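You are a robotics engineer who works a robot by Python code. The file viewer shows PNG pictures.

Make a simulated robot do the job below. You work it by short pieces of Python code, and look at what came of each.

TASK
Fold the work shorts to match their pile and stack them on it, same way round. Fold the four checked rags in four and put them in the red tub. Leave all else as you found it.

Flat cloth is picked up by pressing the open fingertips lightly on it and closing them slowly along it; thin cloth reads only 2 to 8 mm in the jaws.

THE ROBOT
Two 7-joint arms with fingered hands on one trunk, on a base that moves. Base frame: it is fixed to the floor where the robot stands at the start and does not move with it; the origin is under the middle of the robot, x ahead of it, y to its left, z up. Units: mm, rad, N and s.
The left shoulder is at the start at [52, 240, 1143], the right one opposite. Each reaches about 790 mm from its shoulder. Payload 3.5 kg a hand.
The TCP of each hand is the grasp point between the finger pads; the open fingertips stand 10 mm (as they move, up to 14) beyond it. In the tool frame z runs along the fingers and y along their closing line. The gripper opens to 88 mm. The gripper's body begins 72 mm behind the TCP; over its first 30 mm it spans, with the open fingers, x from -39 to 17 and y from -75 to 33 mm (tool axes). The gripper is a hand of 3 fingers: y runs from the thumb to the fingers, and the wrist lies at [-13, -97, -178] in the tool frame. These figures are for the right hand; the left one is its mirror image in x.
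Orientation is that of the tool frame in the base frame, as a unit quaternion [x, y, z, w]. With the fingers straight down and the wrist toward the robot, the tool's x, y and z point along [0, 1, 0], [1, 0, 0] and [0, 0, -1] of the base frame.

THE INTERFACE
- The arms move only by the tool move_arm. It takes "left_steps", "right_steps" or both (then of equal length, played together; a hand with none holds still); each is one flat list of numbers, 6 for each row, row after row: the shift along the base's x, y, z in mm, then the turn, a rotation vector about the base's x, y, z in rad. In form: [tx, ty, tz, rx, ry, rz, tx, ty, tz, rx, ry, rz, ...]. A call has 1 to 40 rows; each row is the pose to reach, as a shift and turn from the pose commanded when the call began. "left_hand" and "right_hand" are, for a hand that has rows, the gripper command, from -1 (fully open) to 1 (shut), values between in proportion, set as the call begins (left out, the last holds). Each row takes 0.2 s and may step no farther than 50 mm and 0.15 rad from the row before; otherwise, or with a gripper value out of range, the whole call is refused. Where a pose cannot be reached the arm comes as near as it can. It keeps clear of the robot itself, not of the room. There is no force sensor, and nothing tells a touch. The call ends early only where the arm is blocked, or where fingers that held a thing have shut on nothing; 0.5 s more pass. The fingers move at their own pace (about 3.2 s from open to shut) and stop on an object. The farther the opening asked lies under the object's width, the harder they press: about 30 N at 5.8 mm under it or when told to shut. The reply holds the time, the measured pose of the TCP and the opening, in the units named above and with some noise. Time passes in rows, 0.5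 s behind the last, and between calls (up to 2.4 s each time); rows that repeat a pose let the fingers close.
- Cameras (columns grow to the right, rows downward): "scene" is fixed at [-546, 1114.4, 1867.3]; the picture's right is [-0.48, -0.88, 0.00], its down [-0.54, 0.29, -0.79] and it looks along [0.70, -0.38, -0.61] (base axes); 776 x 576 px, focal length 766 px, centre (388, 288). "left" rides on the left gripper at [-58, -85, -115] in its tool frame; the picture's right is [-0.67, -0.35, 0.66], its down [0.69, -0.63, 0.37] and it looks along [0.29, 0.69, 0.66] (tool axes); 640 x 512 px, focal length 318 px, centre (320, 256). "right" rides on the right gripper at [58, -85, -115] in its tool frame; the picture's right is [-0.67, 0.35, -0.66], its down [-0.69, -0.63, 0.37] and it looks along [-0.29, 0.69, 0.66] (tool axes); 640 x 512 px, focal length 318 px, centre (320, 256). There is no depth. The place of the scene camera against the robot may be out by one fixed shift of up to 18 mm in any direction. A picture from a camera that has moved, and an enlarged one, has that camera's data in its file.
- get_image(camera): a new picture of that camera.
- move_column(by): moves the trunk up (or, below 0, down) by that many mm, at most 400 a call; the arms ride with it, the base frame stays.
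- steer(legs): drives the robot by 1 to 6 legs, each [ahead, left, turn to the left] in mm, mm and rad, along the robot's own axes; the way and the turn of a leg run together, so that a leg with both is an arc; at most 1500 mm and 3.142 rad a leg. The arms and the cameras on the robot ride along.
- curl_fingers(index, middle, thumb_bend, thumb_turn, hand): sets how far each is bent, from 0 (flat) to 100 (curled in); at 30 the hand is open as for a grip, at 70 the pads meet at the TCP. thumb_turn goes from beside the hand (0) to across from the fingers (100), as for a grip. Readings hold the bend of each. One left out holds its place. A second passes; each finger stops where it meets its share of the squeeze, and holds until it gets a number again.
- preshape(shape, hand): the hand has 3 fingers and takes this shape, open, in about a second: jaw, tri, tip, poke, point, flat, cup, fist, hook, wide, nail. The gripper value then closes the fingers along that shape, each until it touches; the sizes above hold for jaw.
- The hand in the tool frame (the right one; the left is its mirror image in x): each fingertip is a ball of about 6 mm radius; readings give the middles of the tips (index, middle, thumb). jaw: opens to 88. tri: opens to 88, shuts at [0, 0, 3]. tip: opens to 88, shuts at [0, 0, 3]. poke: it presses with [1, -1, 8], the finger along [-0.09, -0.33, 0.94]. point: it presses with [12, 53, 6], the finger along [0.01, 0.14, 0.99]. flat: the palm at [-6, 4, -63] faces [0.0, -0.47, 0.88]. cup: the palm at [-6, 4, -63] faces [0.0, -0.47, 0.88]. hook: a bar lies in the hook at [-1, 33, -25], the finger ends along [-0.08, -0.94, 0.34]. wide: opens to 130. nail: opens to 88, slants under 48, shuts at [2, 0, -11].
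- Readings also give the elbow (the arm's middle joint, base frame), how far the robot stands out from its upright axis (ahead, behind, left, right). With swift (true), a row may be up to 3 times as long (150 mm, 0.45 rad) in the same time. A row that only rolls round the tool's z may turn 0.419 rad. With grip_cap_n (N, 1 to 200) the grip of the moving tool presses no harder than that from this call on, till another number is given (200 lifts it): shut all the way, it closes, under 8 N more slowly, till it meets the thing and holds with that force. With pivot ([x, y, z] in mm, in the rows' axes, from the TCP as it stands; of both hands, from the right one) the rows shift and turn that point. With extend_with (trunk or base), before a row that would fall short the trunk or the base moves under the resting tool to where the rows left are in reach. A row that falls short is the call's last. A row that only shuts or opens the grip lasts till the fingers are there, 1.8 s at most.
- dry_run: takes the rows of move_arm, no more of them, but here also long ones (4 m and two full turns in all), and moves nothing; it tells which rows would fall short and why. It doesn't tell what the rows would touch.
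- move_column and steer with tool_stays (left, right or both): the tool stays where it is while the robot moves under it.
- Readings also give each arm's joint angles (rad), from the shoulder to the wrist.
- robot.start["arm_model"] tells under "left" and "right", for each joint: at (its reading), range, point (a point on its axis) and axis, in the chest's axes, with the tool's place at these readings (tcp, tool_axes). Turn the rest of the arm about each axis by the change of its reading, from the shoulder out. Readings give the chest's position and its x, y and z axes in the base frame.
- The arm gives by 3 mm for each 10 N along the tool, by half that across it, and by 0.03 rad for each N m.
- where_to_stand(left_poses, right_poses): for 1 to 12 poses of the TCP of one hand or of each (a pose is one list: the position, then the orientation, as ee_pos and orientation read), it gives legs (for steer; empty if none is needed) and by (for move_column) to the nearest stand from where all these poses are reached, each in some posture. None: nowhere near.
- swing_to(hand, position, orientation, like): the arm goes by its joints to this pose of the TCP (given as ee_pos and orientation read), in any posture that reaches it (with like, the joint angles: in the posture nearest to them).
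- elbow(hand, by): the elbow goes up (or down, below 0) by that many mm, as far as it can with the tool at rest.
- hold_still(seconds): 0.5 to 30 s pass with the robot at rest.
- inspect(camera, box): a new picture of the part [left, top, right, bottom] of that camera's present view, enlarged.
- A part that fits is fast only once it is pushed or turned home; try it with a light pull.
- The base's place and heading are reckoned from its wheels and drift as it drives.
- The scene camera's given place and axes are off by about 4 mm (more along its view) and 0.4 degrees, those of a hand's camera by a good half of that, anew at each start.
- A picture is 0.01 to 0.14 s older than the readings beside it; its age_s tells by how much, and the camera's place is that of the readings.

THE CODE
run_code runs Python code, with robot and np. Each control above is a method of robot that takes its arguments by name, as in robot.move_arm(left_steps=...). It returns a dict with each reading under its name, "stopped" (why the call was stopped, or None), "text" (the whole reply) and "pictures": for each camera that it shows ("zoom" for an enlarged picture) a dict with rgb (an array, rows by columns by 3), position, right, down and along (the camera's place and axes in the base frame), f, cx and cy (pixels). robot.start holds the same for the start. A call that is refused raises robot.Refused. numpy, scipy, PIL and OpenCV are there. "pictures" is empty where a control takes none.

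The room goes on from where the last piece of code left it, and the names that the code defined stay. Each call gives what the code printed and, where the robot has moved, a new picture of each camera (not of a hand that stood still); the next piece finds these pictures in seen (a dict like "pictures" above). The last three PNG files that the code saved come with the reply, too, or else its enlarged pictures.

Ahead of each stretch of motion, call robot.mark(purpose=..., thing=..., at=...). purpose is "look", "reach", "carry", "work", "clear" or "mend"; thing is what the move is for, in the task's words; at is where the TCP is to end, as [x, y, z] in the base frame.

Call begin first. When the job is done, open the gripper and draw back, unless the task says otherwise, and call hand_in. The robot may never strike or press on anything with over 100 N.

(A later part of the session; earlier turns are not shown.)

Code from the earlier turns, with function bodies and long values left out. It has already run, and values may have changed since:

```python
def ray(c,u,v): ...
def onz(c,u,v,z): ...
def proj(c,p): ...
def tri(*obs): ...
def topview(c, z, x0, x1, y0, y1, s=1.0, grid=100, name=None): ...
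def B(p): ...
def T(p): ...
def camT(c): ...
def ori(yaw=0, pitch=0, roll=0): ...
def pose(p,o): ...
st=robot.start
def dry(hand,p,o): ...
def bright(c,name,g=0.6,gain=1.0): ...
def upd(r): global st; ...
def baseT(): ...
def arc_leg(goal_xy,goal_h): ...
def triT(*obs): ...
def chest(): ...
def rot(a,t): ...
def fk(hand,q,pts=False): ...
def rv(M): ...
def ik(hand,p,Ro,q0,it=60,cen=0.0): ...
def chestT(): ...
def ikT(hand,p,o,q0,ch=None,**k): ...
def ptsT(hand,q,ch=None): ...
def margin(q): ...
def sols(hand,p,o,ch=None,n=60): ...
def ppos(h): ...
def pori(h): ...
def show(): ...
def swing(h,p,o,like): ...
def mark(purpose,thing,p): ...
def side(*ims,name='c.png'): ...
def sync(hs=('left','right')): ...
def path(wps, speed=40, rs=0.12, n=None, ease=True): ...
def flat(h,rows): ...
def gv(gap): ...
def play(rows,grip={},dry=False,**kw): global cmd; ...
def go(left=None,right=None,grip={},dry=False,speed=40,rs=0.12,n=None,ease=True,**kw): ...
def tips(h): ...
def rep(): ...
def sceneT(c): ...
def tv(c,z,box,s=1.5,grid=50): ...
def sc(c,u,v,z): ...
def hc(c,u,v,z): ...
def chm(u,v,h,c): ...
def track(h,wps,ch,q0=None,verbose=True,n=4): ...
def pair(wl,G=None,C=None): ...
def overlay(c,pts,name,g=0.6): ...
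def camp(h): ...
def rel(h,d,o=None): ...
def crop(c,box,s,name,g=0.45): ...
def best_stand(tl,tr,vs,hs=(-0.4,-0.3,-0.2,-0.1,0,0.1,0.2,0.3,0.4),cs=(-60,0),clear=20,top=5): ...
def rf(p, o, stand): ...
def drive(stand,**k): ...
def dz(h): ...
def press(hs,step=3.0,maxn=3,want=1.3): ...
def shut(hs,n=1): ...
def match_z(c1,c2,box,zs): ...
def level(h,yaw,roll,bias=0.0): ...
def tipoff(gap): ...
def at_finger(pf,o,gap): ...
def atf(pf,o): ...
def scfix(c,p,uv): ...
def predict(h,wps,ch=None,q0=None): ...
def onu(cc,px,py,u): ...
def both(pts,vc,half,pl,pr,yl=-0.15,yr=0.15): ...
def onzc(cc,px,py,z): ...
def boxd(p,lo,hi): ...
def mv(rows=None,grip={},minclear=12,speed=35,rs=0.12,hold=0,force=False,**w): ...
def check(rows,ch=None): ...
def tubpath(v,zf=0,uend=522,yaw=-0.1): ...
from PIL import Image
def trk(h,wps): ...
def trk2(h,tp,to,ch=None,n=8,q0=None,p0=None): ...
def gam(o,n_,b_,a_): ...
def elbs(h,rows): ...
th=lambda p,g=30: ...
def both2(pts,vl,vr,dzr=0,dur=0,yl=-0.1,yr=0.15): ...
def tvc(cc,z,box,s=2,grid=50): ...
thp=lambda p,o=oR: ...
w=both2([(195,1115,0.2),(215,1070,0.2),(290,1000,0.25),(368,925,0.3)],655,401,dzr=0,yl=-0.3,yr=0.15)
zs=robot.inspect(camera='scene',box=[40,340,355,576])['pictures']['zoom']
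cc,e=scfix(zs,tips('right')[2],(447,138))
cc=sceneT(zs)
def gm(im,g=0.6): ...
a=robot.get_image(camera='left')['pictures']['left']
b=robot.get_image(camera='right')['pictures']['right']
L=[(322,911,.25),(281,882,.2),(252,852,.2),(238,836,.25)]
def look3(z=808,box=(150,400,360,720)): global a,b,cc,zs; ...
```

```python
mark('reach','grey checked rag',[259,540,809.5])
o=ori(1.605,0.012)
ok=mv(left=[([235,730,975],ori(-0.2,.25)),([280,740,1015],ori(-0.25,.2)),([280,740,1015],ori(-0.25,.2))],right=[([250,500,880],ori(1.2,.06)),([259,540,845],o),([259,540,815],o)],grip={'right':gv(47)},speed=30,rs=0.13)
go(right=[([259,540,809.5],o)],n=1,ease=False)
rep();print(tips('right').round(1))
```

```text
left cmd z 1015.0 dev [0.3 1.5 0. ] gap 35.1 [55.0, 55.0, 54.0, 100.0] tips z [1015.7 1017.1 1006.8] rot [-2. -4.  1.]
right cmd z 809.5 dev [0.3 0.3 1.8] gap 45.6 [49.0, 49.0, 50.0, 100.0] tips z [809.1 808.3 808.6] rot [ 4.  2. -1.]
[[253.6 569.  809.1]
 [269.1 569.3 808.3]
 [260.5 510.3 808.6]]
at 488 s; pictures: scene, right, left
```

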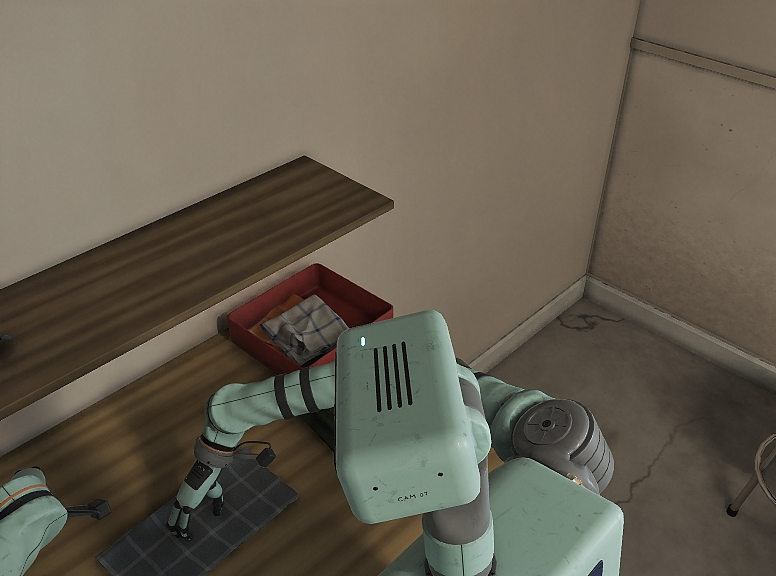

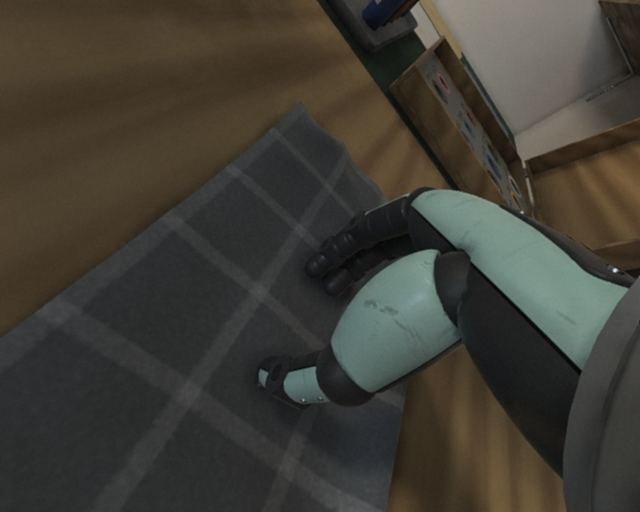

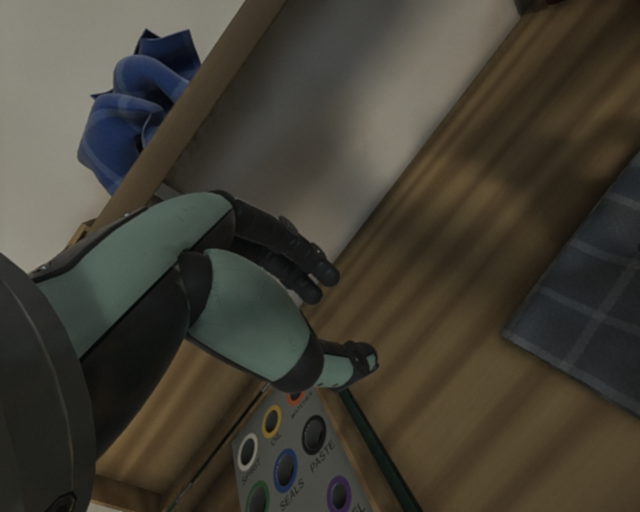

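```python
shut(['right']);rep();print(st['right_fingertips'])
f=np.array(st['right_fingertips'])
if (f[0,1]+f[1,1])/2-f[2,1]>7:
    mark('work','grey checked rag',[262,505,995])
    ok=mv(right=[([259,540,860],ori(1.6,0.0)),([259,538,960],ori(1.55,0.0)),([262,505,995],ori(1.15,0.03))],speed=28)
    rep();print(st['right_fingertips'])
zs=robot.inspect(camera='scene',box=[110,370,330,535])['pictures']['zoom'];bright(zs,'a.png',0.55)
b=robot.get_image(camera='right')['pictures']['right'];bright(b,'b.png',0.55)
```

```text
left cmd z 1015.0 dev [0.1 1.2 0.1] gap 35.1 [55.0, 55.0, 54.0, 100.0] tips z [1015.8 1017.2 1006.9] rot [-2. -4.  1.]
right cmd z 809.5 dev [0.6 0.  2.2] gap 0.0 [71.0, 72.0, 66.0, 100.0] tips z [809.1 810.  809.7] rot [ 4.  2. -1.]
[[4.7, 1.1, 2.6], [-10.3, -1.1, 1.7], [1.5, -10.1, 1.8]]
left cmd z 1015.0 dev [ 0.5  1.3 -0.1] gap 35.1 [55.0, 55.0, 54.0, 100.0] tips z [1015.6 1016.9 1006.7] rot [-3. -2. -1.]
right cmd z 995.0 dev [0.6 0.3 0. ] gap 0.0 [70.0, 72.0, 68.0, 100.0] tips z [992.1 992.3 991.6] rot [ 3. -3. -1.]
[[6.1, 0.7, 2.9], [-9.2, -2.1, 2.6], [2.2, -9.0, 3.1]]
at 496 s; pictures: scene, right, a.png, b.png
```

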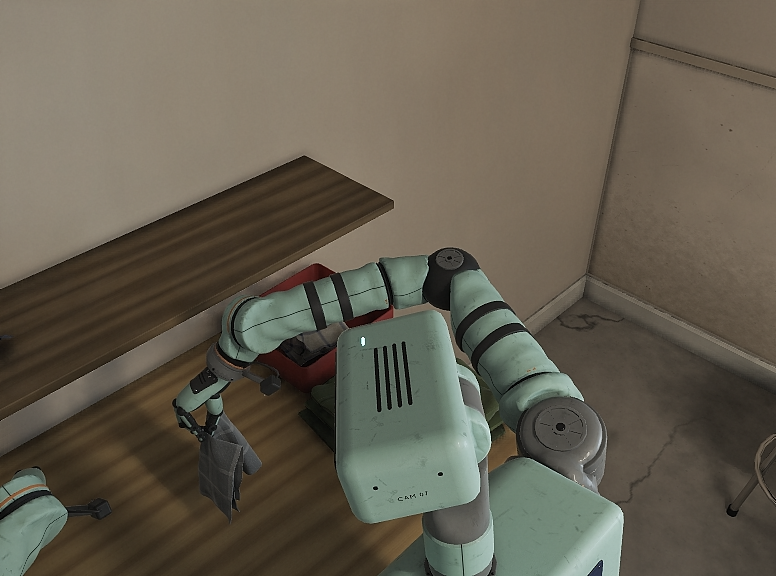

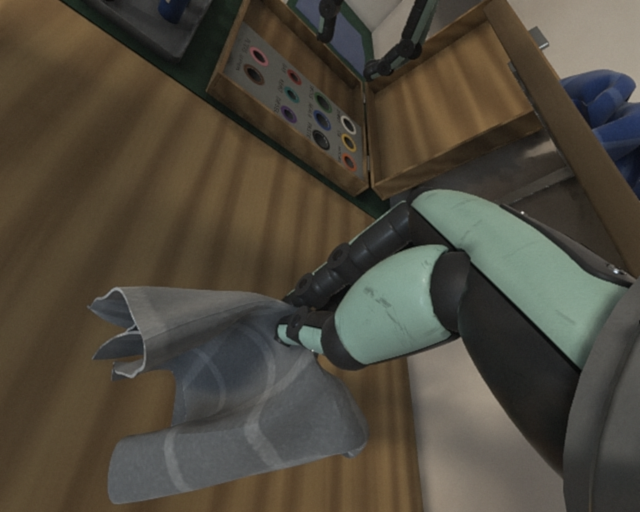

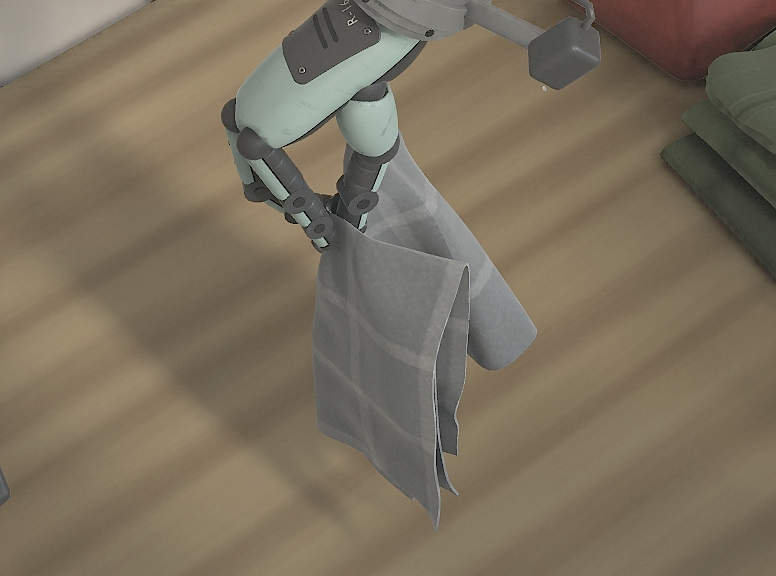

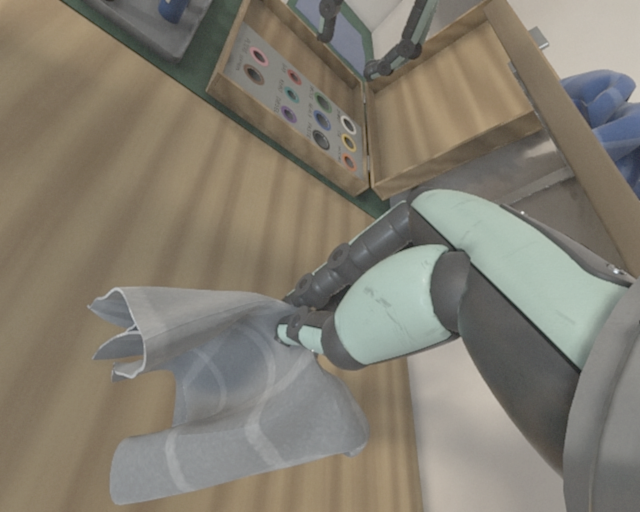

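```python
r=upd(robot.curl_fingers(hand='right',middle=63));print(r.get('stopped'),st['right_bend'],st['right_fingertips'])
zs=robot.inspect(camera='scene',box=[110,370,330,535])['pictures']['zoom'];bright(zs,'a.png',0.55)
b=robot.get_image(camera='right')['pictures']['right'];bright(b,'b.png',0.55)
```

```text
None [75.0, 57.0, 85.0, 100.0] [[4.0, -9.3, -1.5], [-9.1, 18.6, 4.8], [-2.5, 17.5, -9.7]]
at 499 s; pictures: scene, right, a.png, b.png
```

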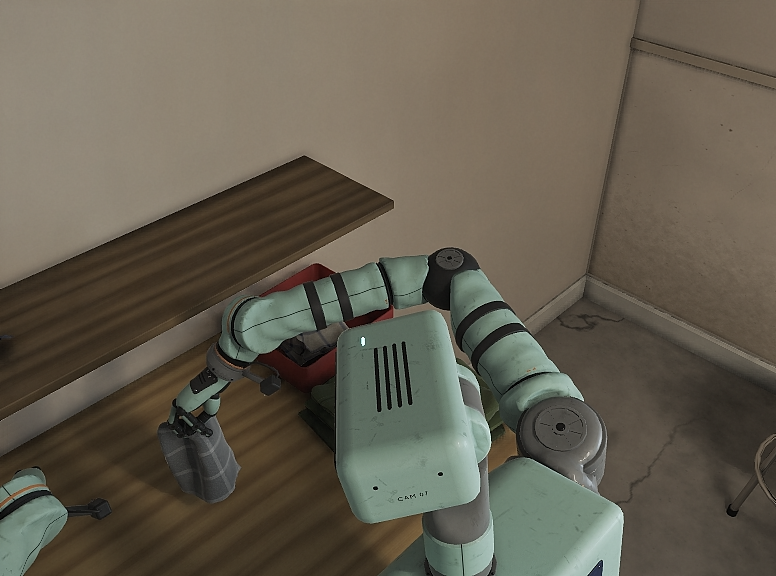

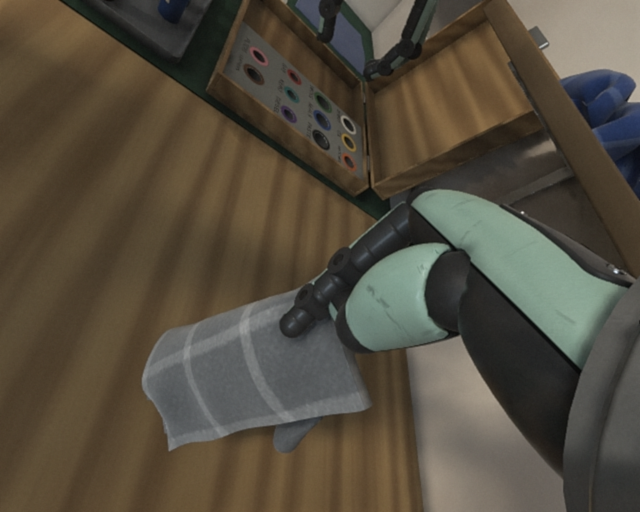

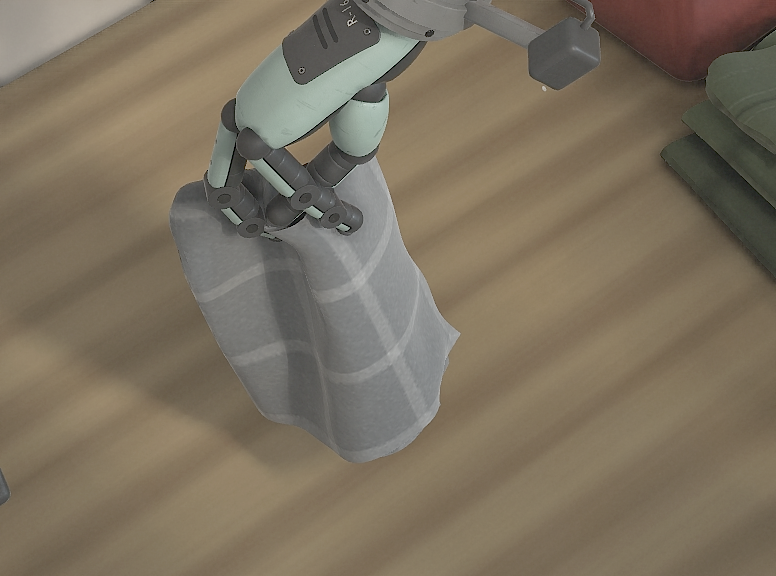

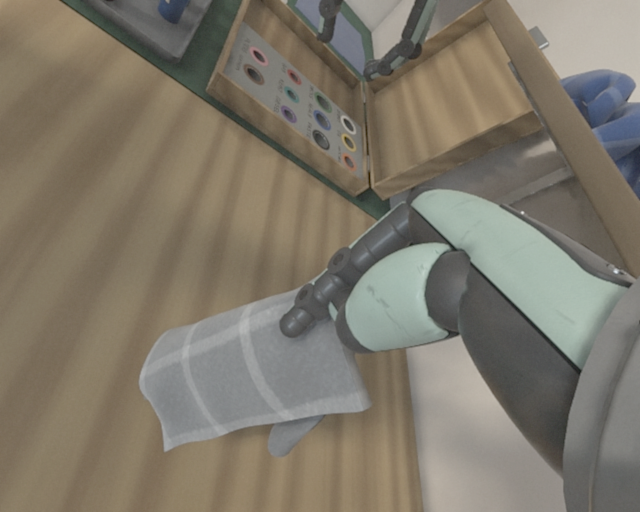

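```python
mark('mend','grey checked rag',[272,600,828])
o=ori(0.2,0.05)
ok=mv(right=[([228,470,965],ori(0.35,0.03)),([232,487,920],o),([252,545,868],o),([268,590,836],o),([272,600,830],o)],speed=24,rs=0.11)
rep();print(st['right_fingertips'])
zs=robot.inspect(camera='scene',box=[60,400,290,572])['pictures']['zoom'];bright(zs,'a.png',0.55)
b=robot.get_image(camera='right')['pictures']['right'];bright(b,'b.png',0.55)
```

```text
left cmd z 1015.0 dev [ 0.4  1.4 -0.1] gap 35.1 [55.0, 55.0, 54.0, 100.0] tips z [1015.6 1016.9 1006.7] rot [-3. -2. -1.]
right cmd z 830.0 dev [-0.4  0.7 -0.4] gap 14.7 [75.0, 57.0, 85.0, 100.0] tips z [830.3 825.8 842. ] rot [-4. -2. -0.]
[[4.2, -10.1, -1.2], [-9.1, 18.6, 4.8], [-3.8, 17.5, -11.5]]
at 503 s; pictures: scene, right, a.png, b.png
```

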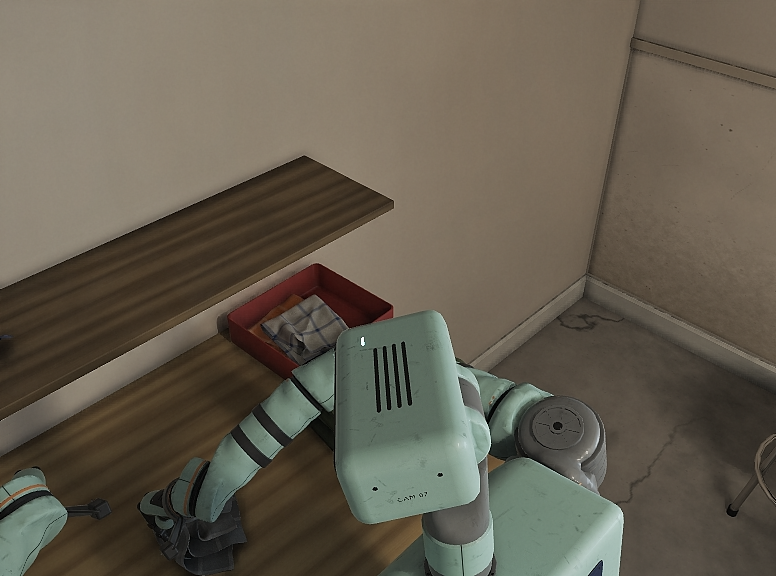

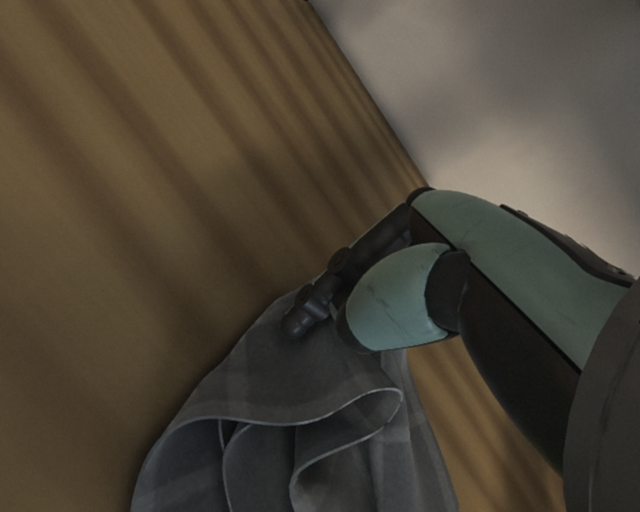

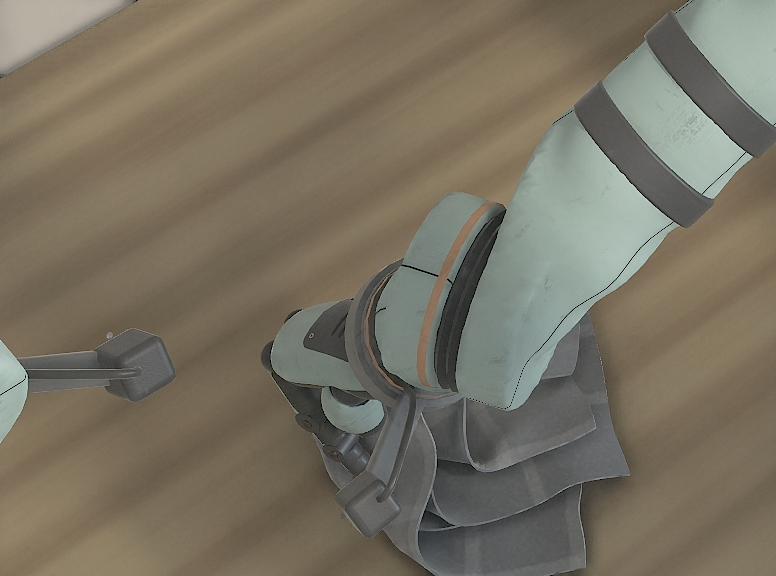

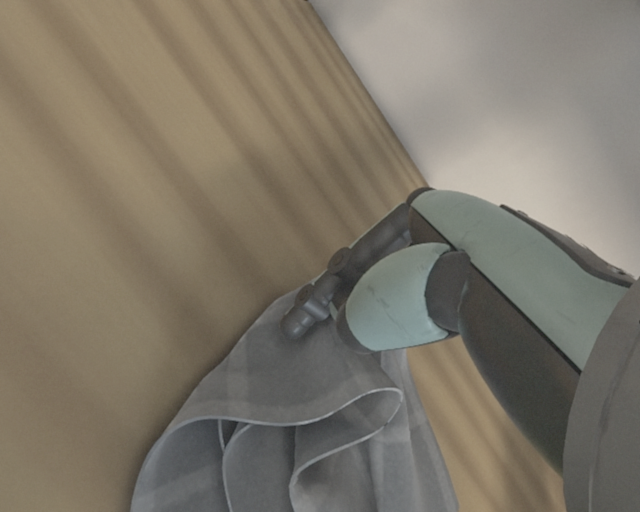

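```python
ok=mv(right=[([280,612,850],ori(0.2,0.05)),([280,600,900],ori(0.4,0.05)),([270,520,935],ori(0.7,0.1))],grip={'right':gv(44)},hold=8,speed=25)
rep();print(st['right_fingertips'])
zs=robot.inspect(camera='scene',box=[90,440,273,576])['pictures']['zoom'];bright(zs,'a.png',0.55)
b=robot.get_image(camera='right')['pictures']['right'];bright(b,'b.png',0.55)
gm(tv(b,808,(120,400,420,700),2.5)).save('c.png')
```

```text
left cmd z 1015.0 dev [0.2 1.  0.1] gap 35.1 [55.0, 55.0, 54.0, 100.0] tips z [1015.8 1017.2 1006.9] rot [-2. -4.  1.]
right cmd z 935.0 dev [ 0.2  0.2 -0.3] gap 43.8 [50.0, 50.0, 51.0, 100.0] tips z [933.8 934.2 929.6] rot [-2. -7.  4.]
[[4.4, 27.6, 3.8], [-8.8, 28.0, 3.5], [-0.4, -28.9, 2.1]]
at 509 s; pictures: scene, right, a.png, b.png, c.png
```

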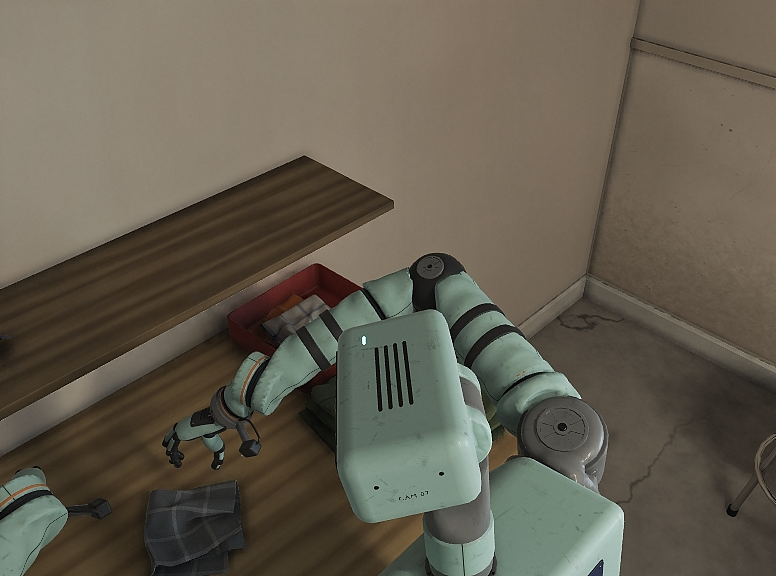

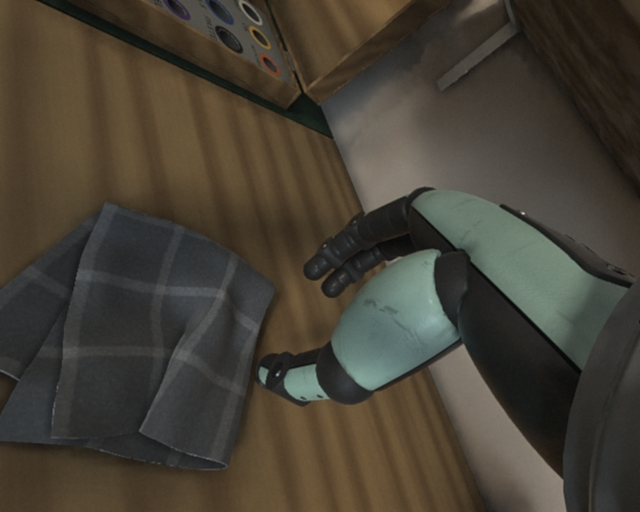

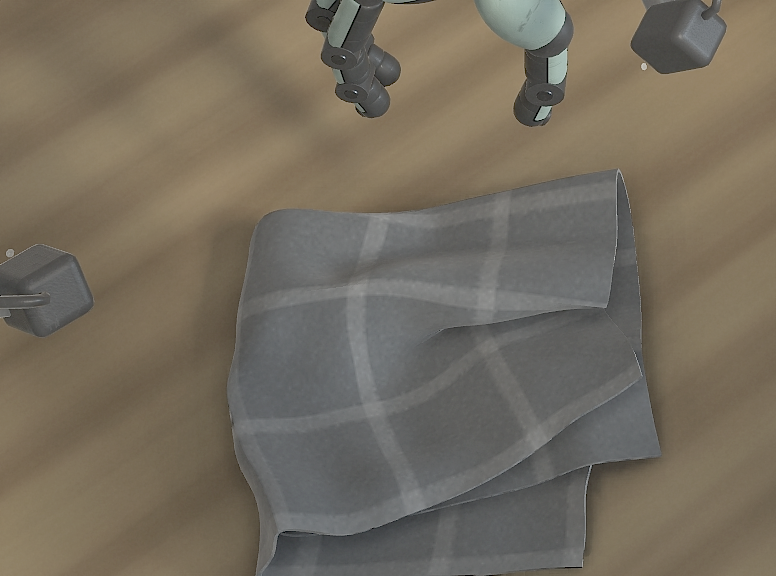

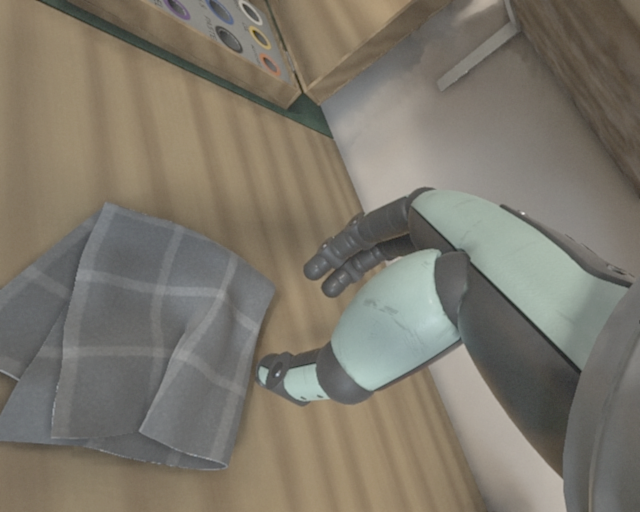

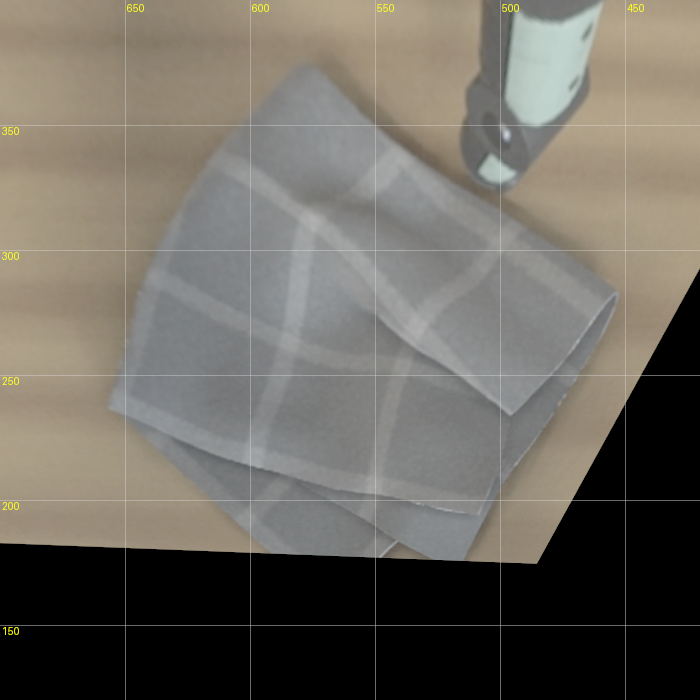

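```python
rep()
```

```text
left cmd z 1015.0 dev [0.2 1.  0.1] gap 35.1 [55.0, 55.0, 54.0, 100.0] tips z [1015.8 1017.2 1006.9] rot [-2. -4.  1.]
right cmd z 935.0 dev [ 0.2  0.2 -0.3] gap 43.8 [50.0, 50.0, 51.0, 100.0] tips z [933.8 934.2 929.6] rot [-2. -7.  4.]
at 509 s; pictures: none, as the robot has not moved
```

```python
from PIL import Image
S=robot.get_image(camera='scene')['pictures']['scene']
L=robot.get_image(camera='left')['pictures']['left']
R=robot.get_image(camera='right')['pictures']['right']
Image.fromarray(S['rgb']).save('s.png');Image.fromarray(L['rgb']).save('l.png');Image.fromarray(R['rgb']).save('r.png')
```

```text
at 509 s; pictures: s.png, l.png, r.png
```

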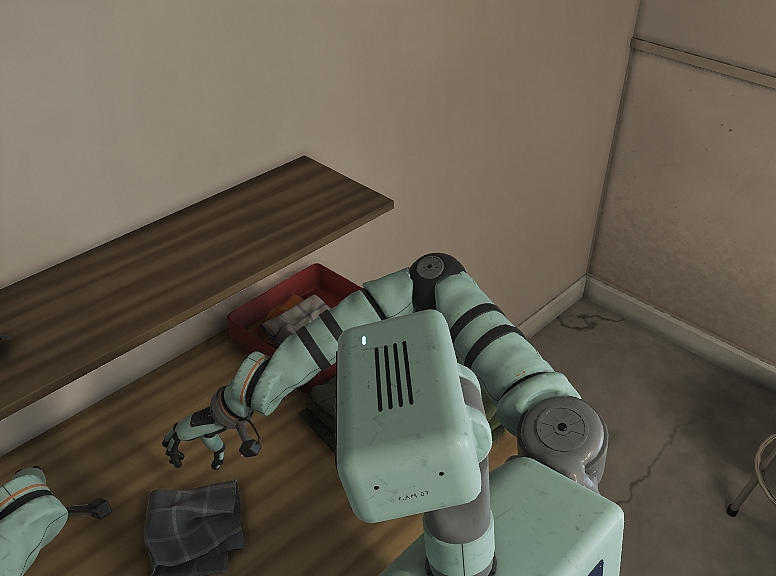

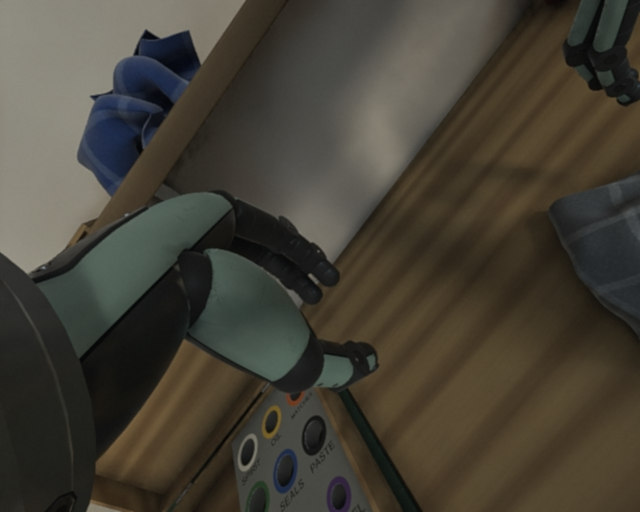

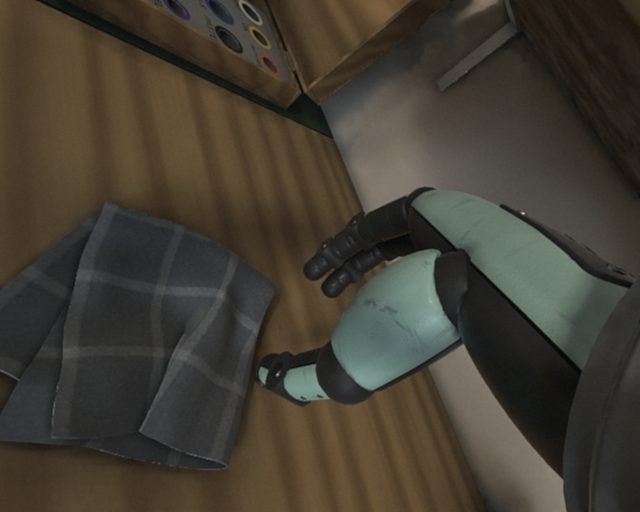

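```python
pS,pL,pR=S,L,R
from scipy.spatial.transform import Rotation as R
import types
# which globals do helpers use?
used=set()
for k,v in list(globals().items()):
    if isinstance(v,types.FunctionType) and v.__globals__ is globals():
        def names(co):
            s=set(co.co_names)
            for c in co.co_consts:
                if isinstance(c,types.CodeType): s|=names(c)
            return s
        n=names(v.__code__)
        if n&{'S','L'}: print(k,n&{'S','L'})
print(ori(0,0).as_quat())
gm(tv(pR,808,(110,390,420,700),3)).save('a.png')
zs=robot.inspect(camera='scene',box=[110,450,280,576])['pictures']['zoom'];bright(zs,'c.png',0.55)
zr=robot.inspect(camera='right',box=[0,190,330,490])['pictures']['zoom'];bright(zr,'b.png',0.6)
```

```text
[0.71 0.71 0.   0.  ]
at 509 s; pictures: a.png, c.png, b.png
```

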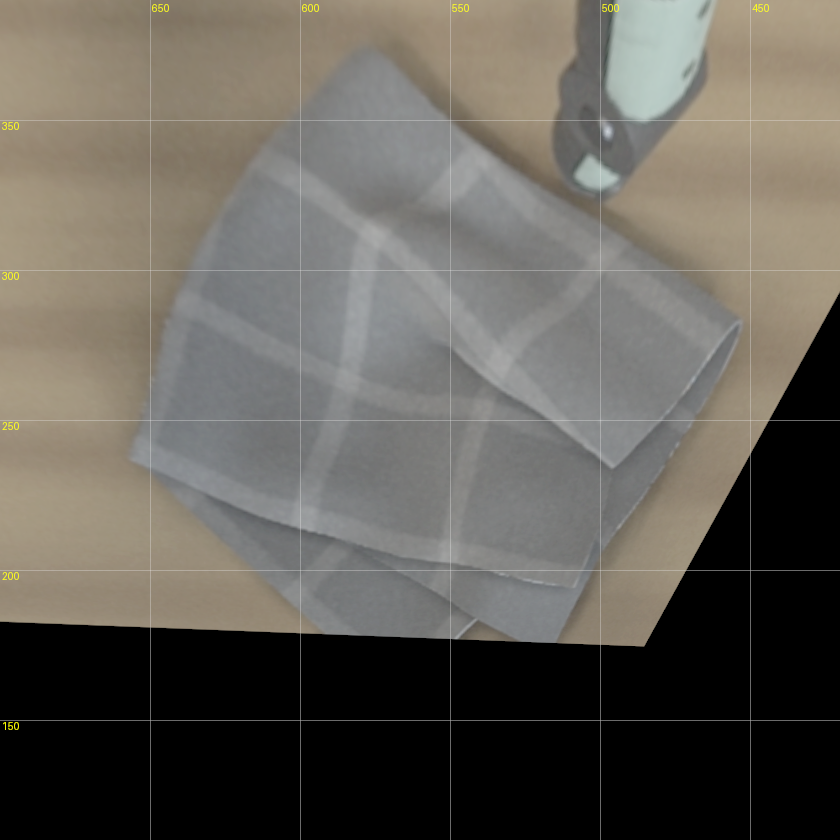

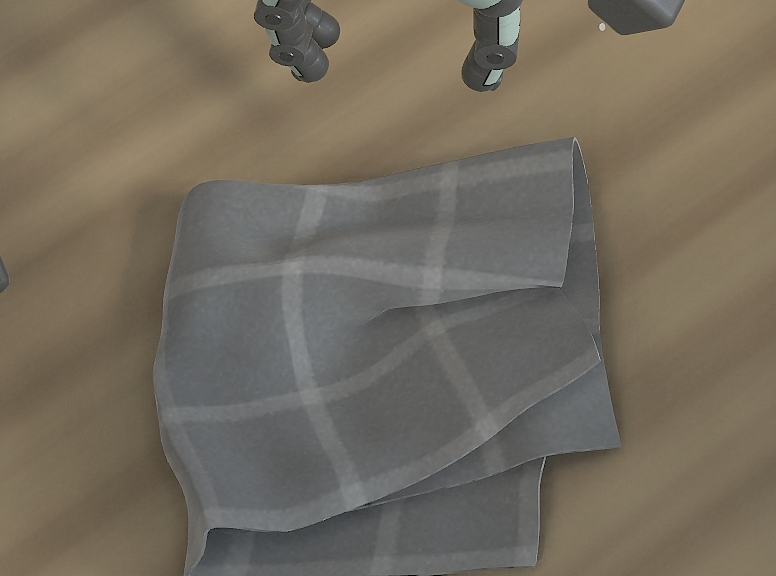

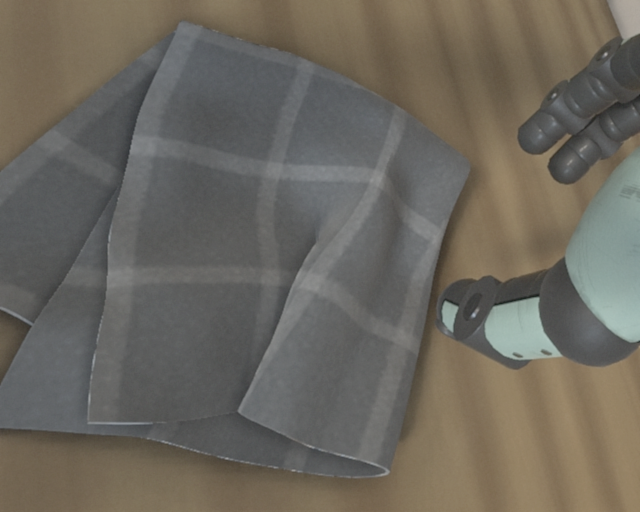

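```python
cs=sceneT(zs);cs['position']=cs['position']+[0,-10,6];cr=camT(zr)
for n,a_,b_ in [('closed corner',(192,185),(468,168)),('open corner',(208,530),(181,22)),('x1',(292,265),(377,178)),('x2',(310,395),(271,170)),('fold mid stripe',(166,415),(306,63)),('fold stripe2',(170,292),(399,112)),('top corner',(599,360),(88,422)),('pleat end',(561,286),(238,411)),('closed end',(576,138),(390,473)),('x3',(433,325),(310,285)),('x4',(487,428),(120,278))]:
    print(n,tri((cs,*a_),(cr,*b_)))
print(hc(pR,0,441,803))
```

```text
closed corner (array([353.8, 568.7, 829.7]), [0.7, 0.7])
open corner (array([228.2, 639.7, 830.9]), [1.4, 1.4])
x1 (array([290.1, 564.9, 841.3]), [0.0, 0.0])
x2 (array([259.9, 582.3, 813.3]), [0.0, 0.0])
fold mid stripe (array([276.4, 626. , 830.1]), [0.5, 0.5])
fold stripe2 (array([316.1, 599.6, 834.1]), [0.1, 0.1])
top corner (array([191. , 507.5, 828.1]), [0.7, 0.7])
pleat end (array([230.3, 495.9, 820.7]), [0.2, 0.2])
closed end (array([270.2, 458. , 833.9]), [0.3, 0.3])
x3 (array([269.8, 531.5, 796.8]), [4.0, 4.0])
x4 (array([203.7, 547.5, 816.8]), [0.9, 0.9])
[176.4 514.9 803. ]
at 509 s; pictures: none, as the robot has not moved
```

```python
side(gm(tvc(cs,820,(130,390,430,690),2.5),0.8),gm(tvc(camT(pR),820,(130,390,430,690),2.5),0.8),name='a.png')
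print(cs['position'],camT(pR)['position'],camT(pL)['position'])
gm(tvc(camT(pL),820,(130,390,430,690),2.5),0.8).save('b.png')
print(np.array(st['right_fingertips']))
```

```text
[-492.92  856.93 1873.3 ] [ 158.26  503.09 1039.4 ] [ 162.29  710.68 1110.8 ]
[[  4.4  27.6   3.8]
 [ -8.8  28.    3.5]
 [ -0.4 -28.9   2.1]]
at 509 s; pictures: a.png, b.png
```

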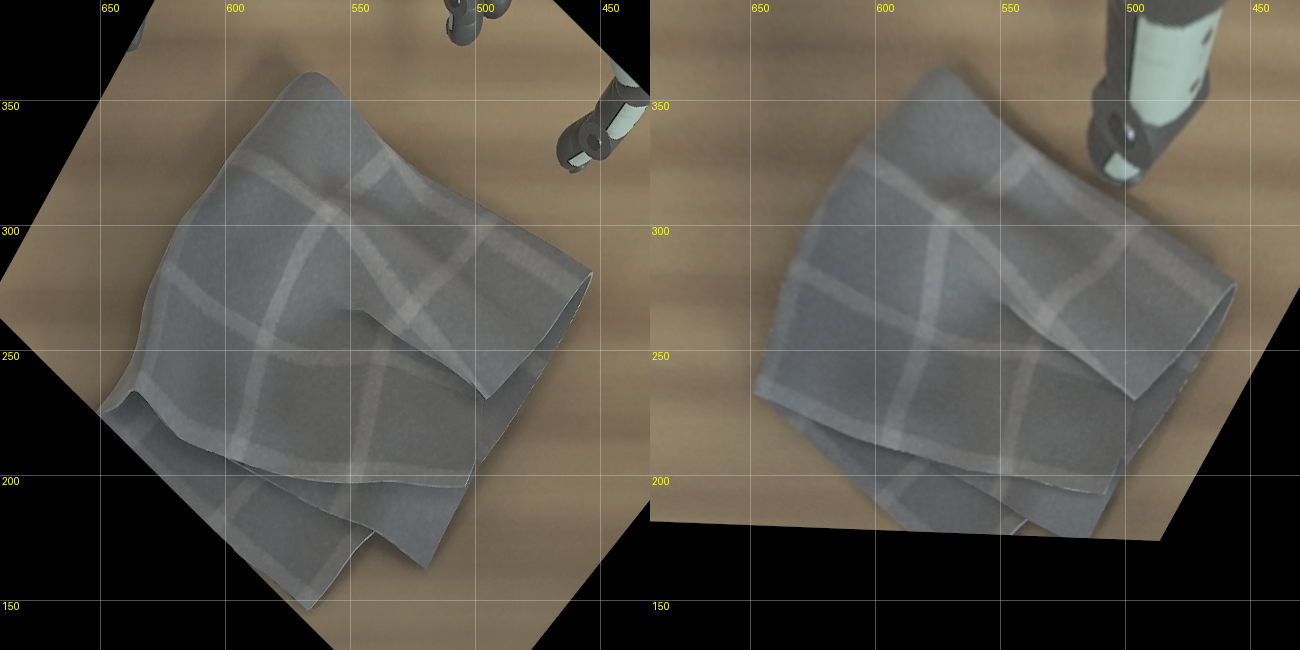

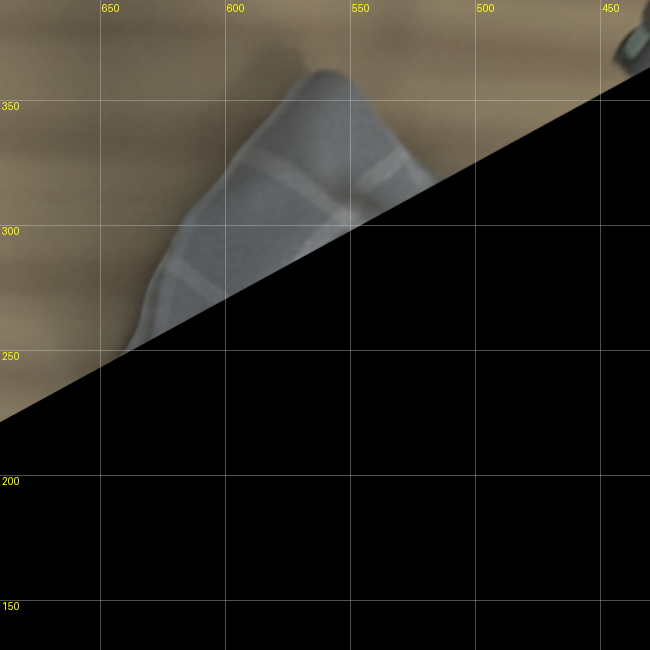

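```python
G=np.array([289.5,610,815]);oG=ori(1.08,0.0)
mark('mend','grey checked rag',G)
ok=mv(right=[([286,598,890],ori(1.02,0.02)),([289.5,610,850],oG)],grip={'right':gv(31)},speed=30)
rep()
b=robot.get_image(camera='right')['pictures']['right']
zs=robot.inspect(camera='scene',box=[90,430,290,576])['pictures']['zoom'];bright(zs,'c.png',0.55)
zr=robot.inspect(camera='right',box=[100,160,420,420])['pictures']['zoom'];bright(zr,'b.png',0.6)
```

```text
left cmd z 1015.0 dev [ 0.3  1.5 -0.1] gap 35.1 [55.0, 55.0, 54.0, 100.0] tips z [1015.6 1017.  1006.7] rot [-2. -4.  1.]
right cmd z 850.0 dev [ 0.6  0.8 -0.3] gap 28.8 [56.0, 56.0, 57.0, 100.0] tips z [846.7 845.7 846.2] rot [ 2. -1. -2.]
at 510 s; pictures: scene, right, c.png, b.png
```

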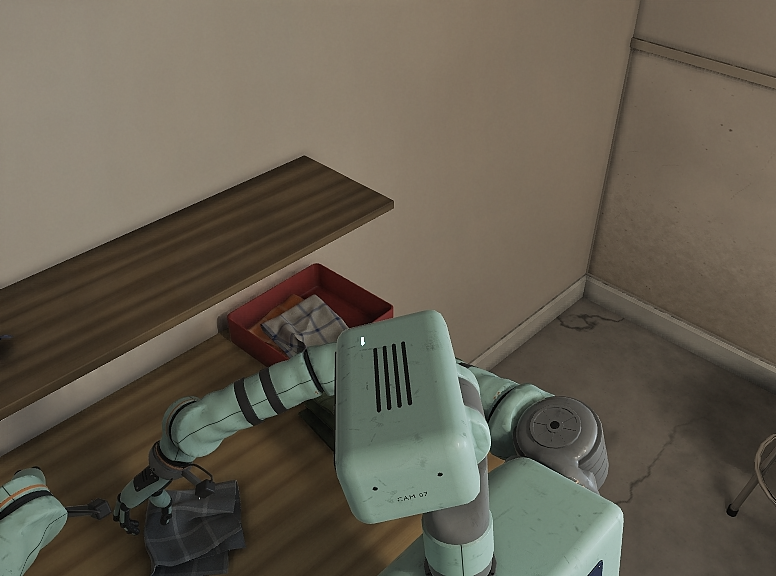

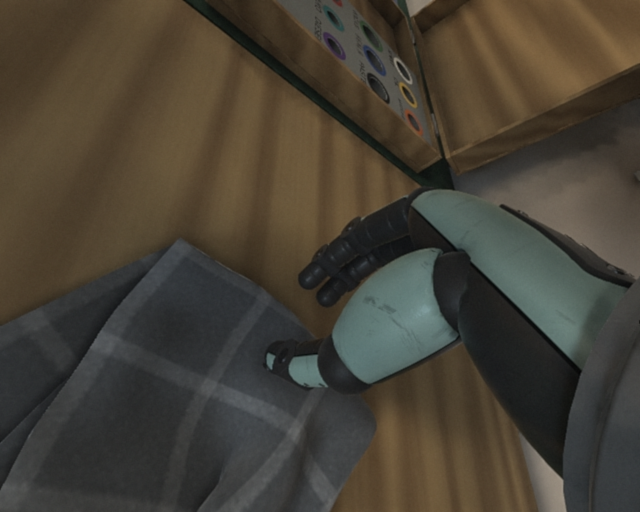

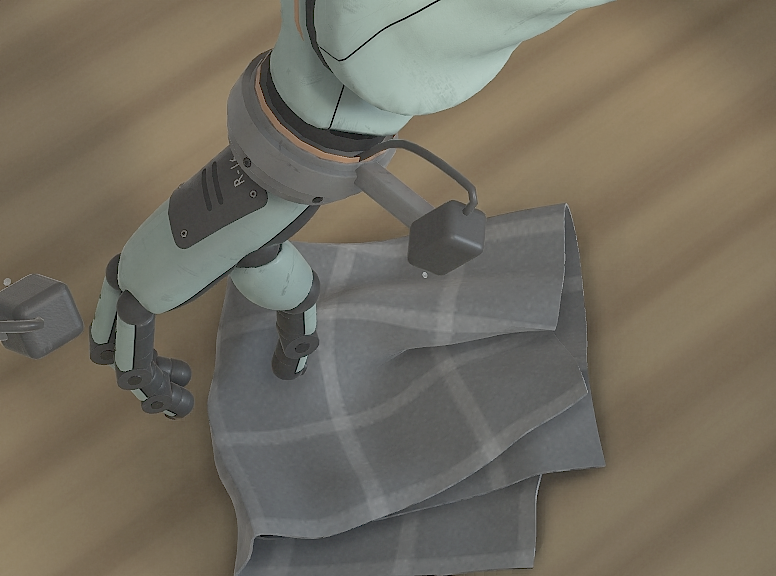

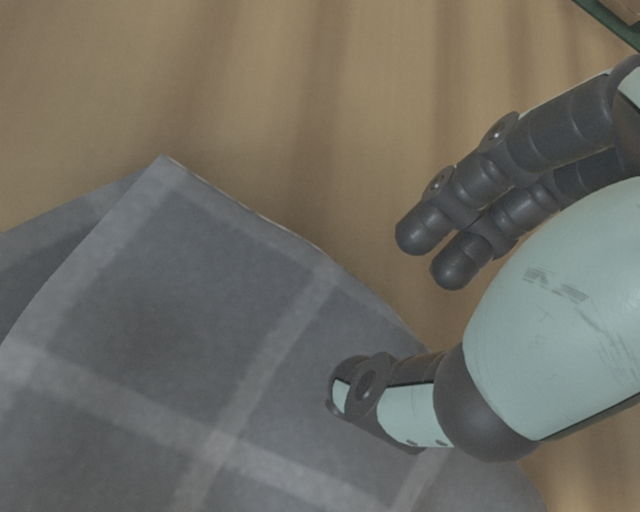

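```python
rep();print(tips('right').round(1))
cr2=camT(zr)
print(tri((cr2,328,268),(cr,306,63)), tri((cr2,165,156),(cr,181,22)), tri((cr2,222,445),(cr,271,170)))
for p in [(320,250),(380,300),(430,350)]: print(onz(cr2,*p,825).round(1), onz(cr2,*p,830).round(1))
```

```text
left cmd z 1015.0 dev [ 0.3  1.5 -0.1] gap 35.1 [55.0, 55.0, 54.0, 100.0] tips z [1015.6 1017.  1006.7] rot [-2. -4.  1.]
right cmd z 850.0 dev [ 0.6  0.8 -0.3] gap 28.8 [56.0, 56.0, 57.0, 100.0] tips z [846.7 845.7 846.2] rot [ 2. -1. -2.]
[[295.4 632.8 846.7]
 [308.7 625.  845.7]
 [280.2 591.2 846.2]]
(array([266.9, 615.8, 848. ]), [0.1, 0.1]) (array([234.4, 647.5, 819. ]), [1.2, 1.2]) (array([259.9, 581.1, 817.1]), [1.5, 1.5])
[277.8 630.7 825. ] [274.9 628.3 830. ]
[298.4 620.9 825. ] [294.8 618.9 830. ]
[316.9 609.7 825. ] [312.6 608.1 830. ]
at 510 s; pictures: none, as the robot has not moved
```

```python
mv(right=[(G,oG)],speed=16)
shut(['right'],n=1)
rep();print(np.array(st['right_fingertips']))
zs=robot.inspect(camera='scene',box=[90,430,290,576])['pictures']['zoom'];bright(zs,'c.png',0.55)
zr=robot.inspect(camera='right',box=[100,160,420,420])['pictures']['zoom'];bright(zr,'b.png',0.6)
```

```text
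left cmd z 1015.0 dev [ 0.4  1.4 -0.2] gap 35.1 [55.0, 55.0, 54.0, 100.0] tips z [1015.5 1016.8 1006.6] rot [-3. -2. -1.]
right cmd z 815.0 dev [ 0.8  0.7 -0.3] gap 0.0 [69.0, 70.0, 70.0, 100.0] tips z [811.3 809.7 810.6] rot [ 2. -1. -3.]
[[ 4.9  4.3  3.4]
 [-8.6  4.6  5. ]
 [ 0.  -8.2  4.1]]
at 513 s; pictures: scene, right, c.png, b.png
```

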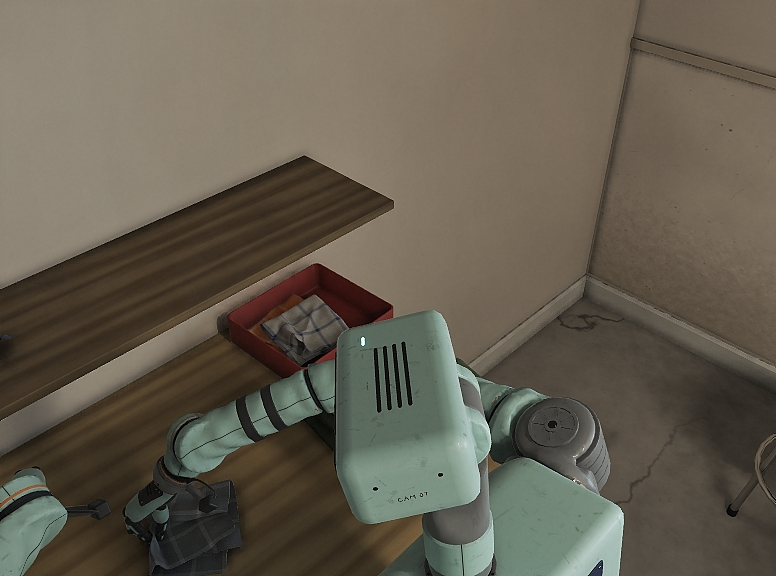

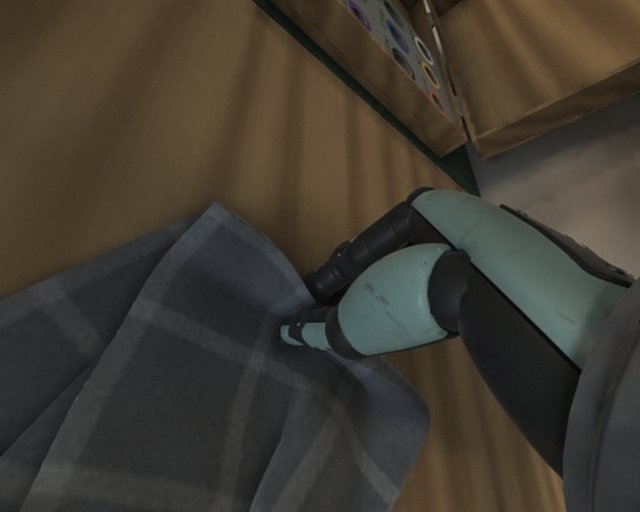

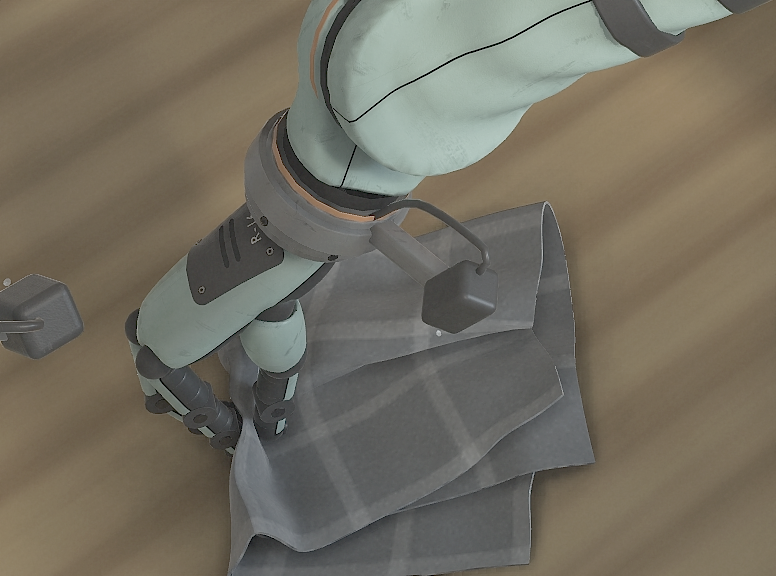

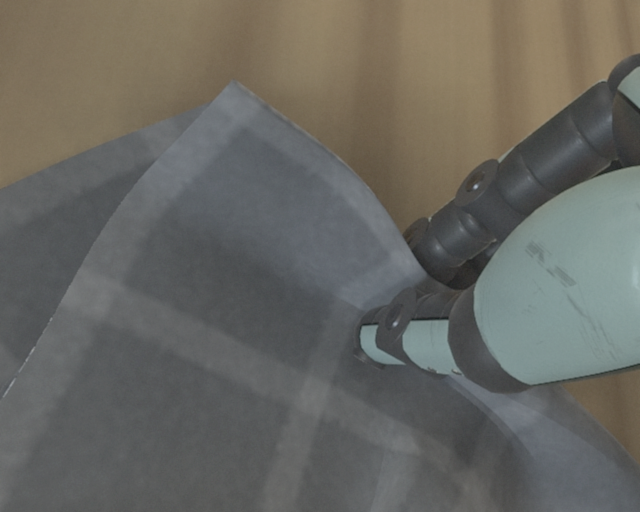

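```python
mark('carry','grey checked rag',[262,530,1000])
mv(right=[([285,602,860],ori(1.08,0.02)),([272,575,935],ori(1.0,0.05)),([262,530,1000],ori(0.8,0.1))],speed=28)
rep();print(np.array(st['right_fingertips']))
zs=robot.inspect(camera='scene',box=[70,370,330,576])['pictures']['zoom'];bright(zs,'c.png',0.55)
b=robot.get_image(camera='right')['pictures']['right'];bright(b,'b.png',0.6)
a=robot.get_image(camera='left')['pictures']['left'];bright(a,'a.png',0.6)
```

```text
left cmd z 1015.0 dev [ 0.4  1.2 -0.2] gap 35.1 [55.0, 55.0, 54.0, 100.0] tips z [1015.5 1016.8 1006.6] rot [-3. -2. -1.]
right cmd z 1000.0 dev [ 0.3 -0.2  0.4] gap 0.0 [69.0, 69.0, 70.0, 100.0] tips z [997.2 995.9 995.5] rot [ 0. -5.  5.]
[[ 6.   3.4  3.6]
 [-8.6  4.6  5. ]
 [ 0.  -8.2  4.1]]
at 518 s; pictures: scene, right, c.png, b.png, a.png
```

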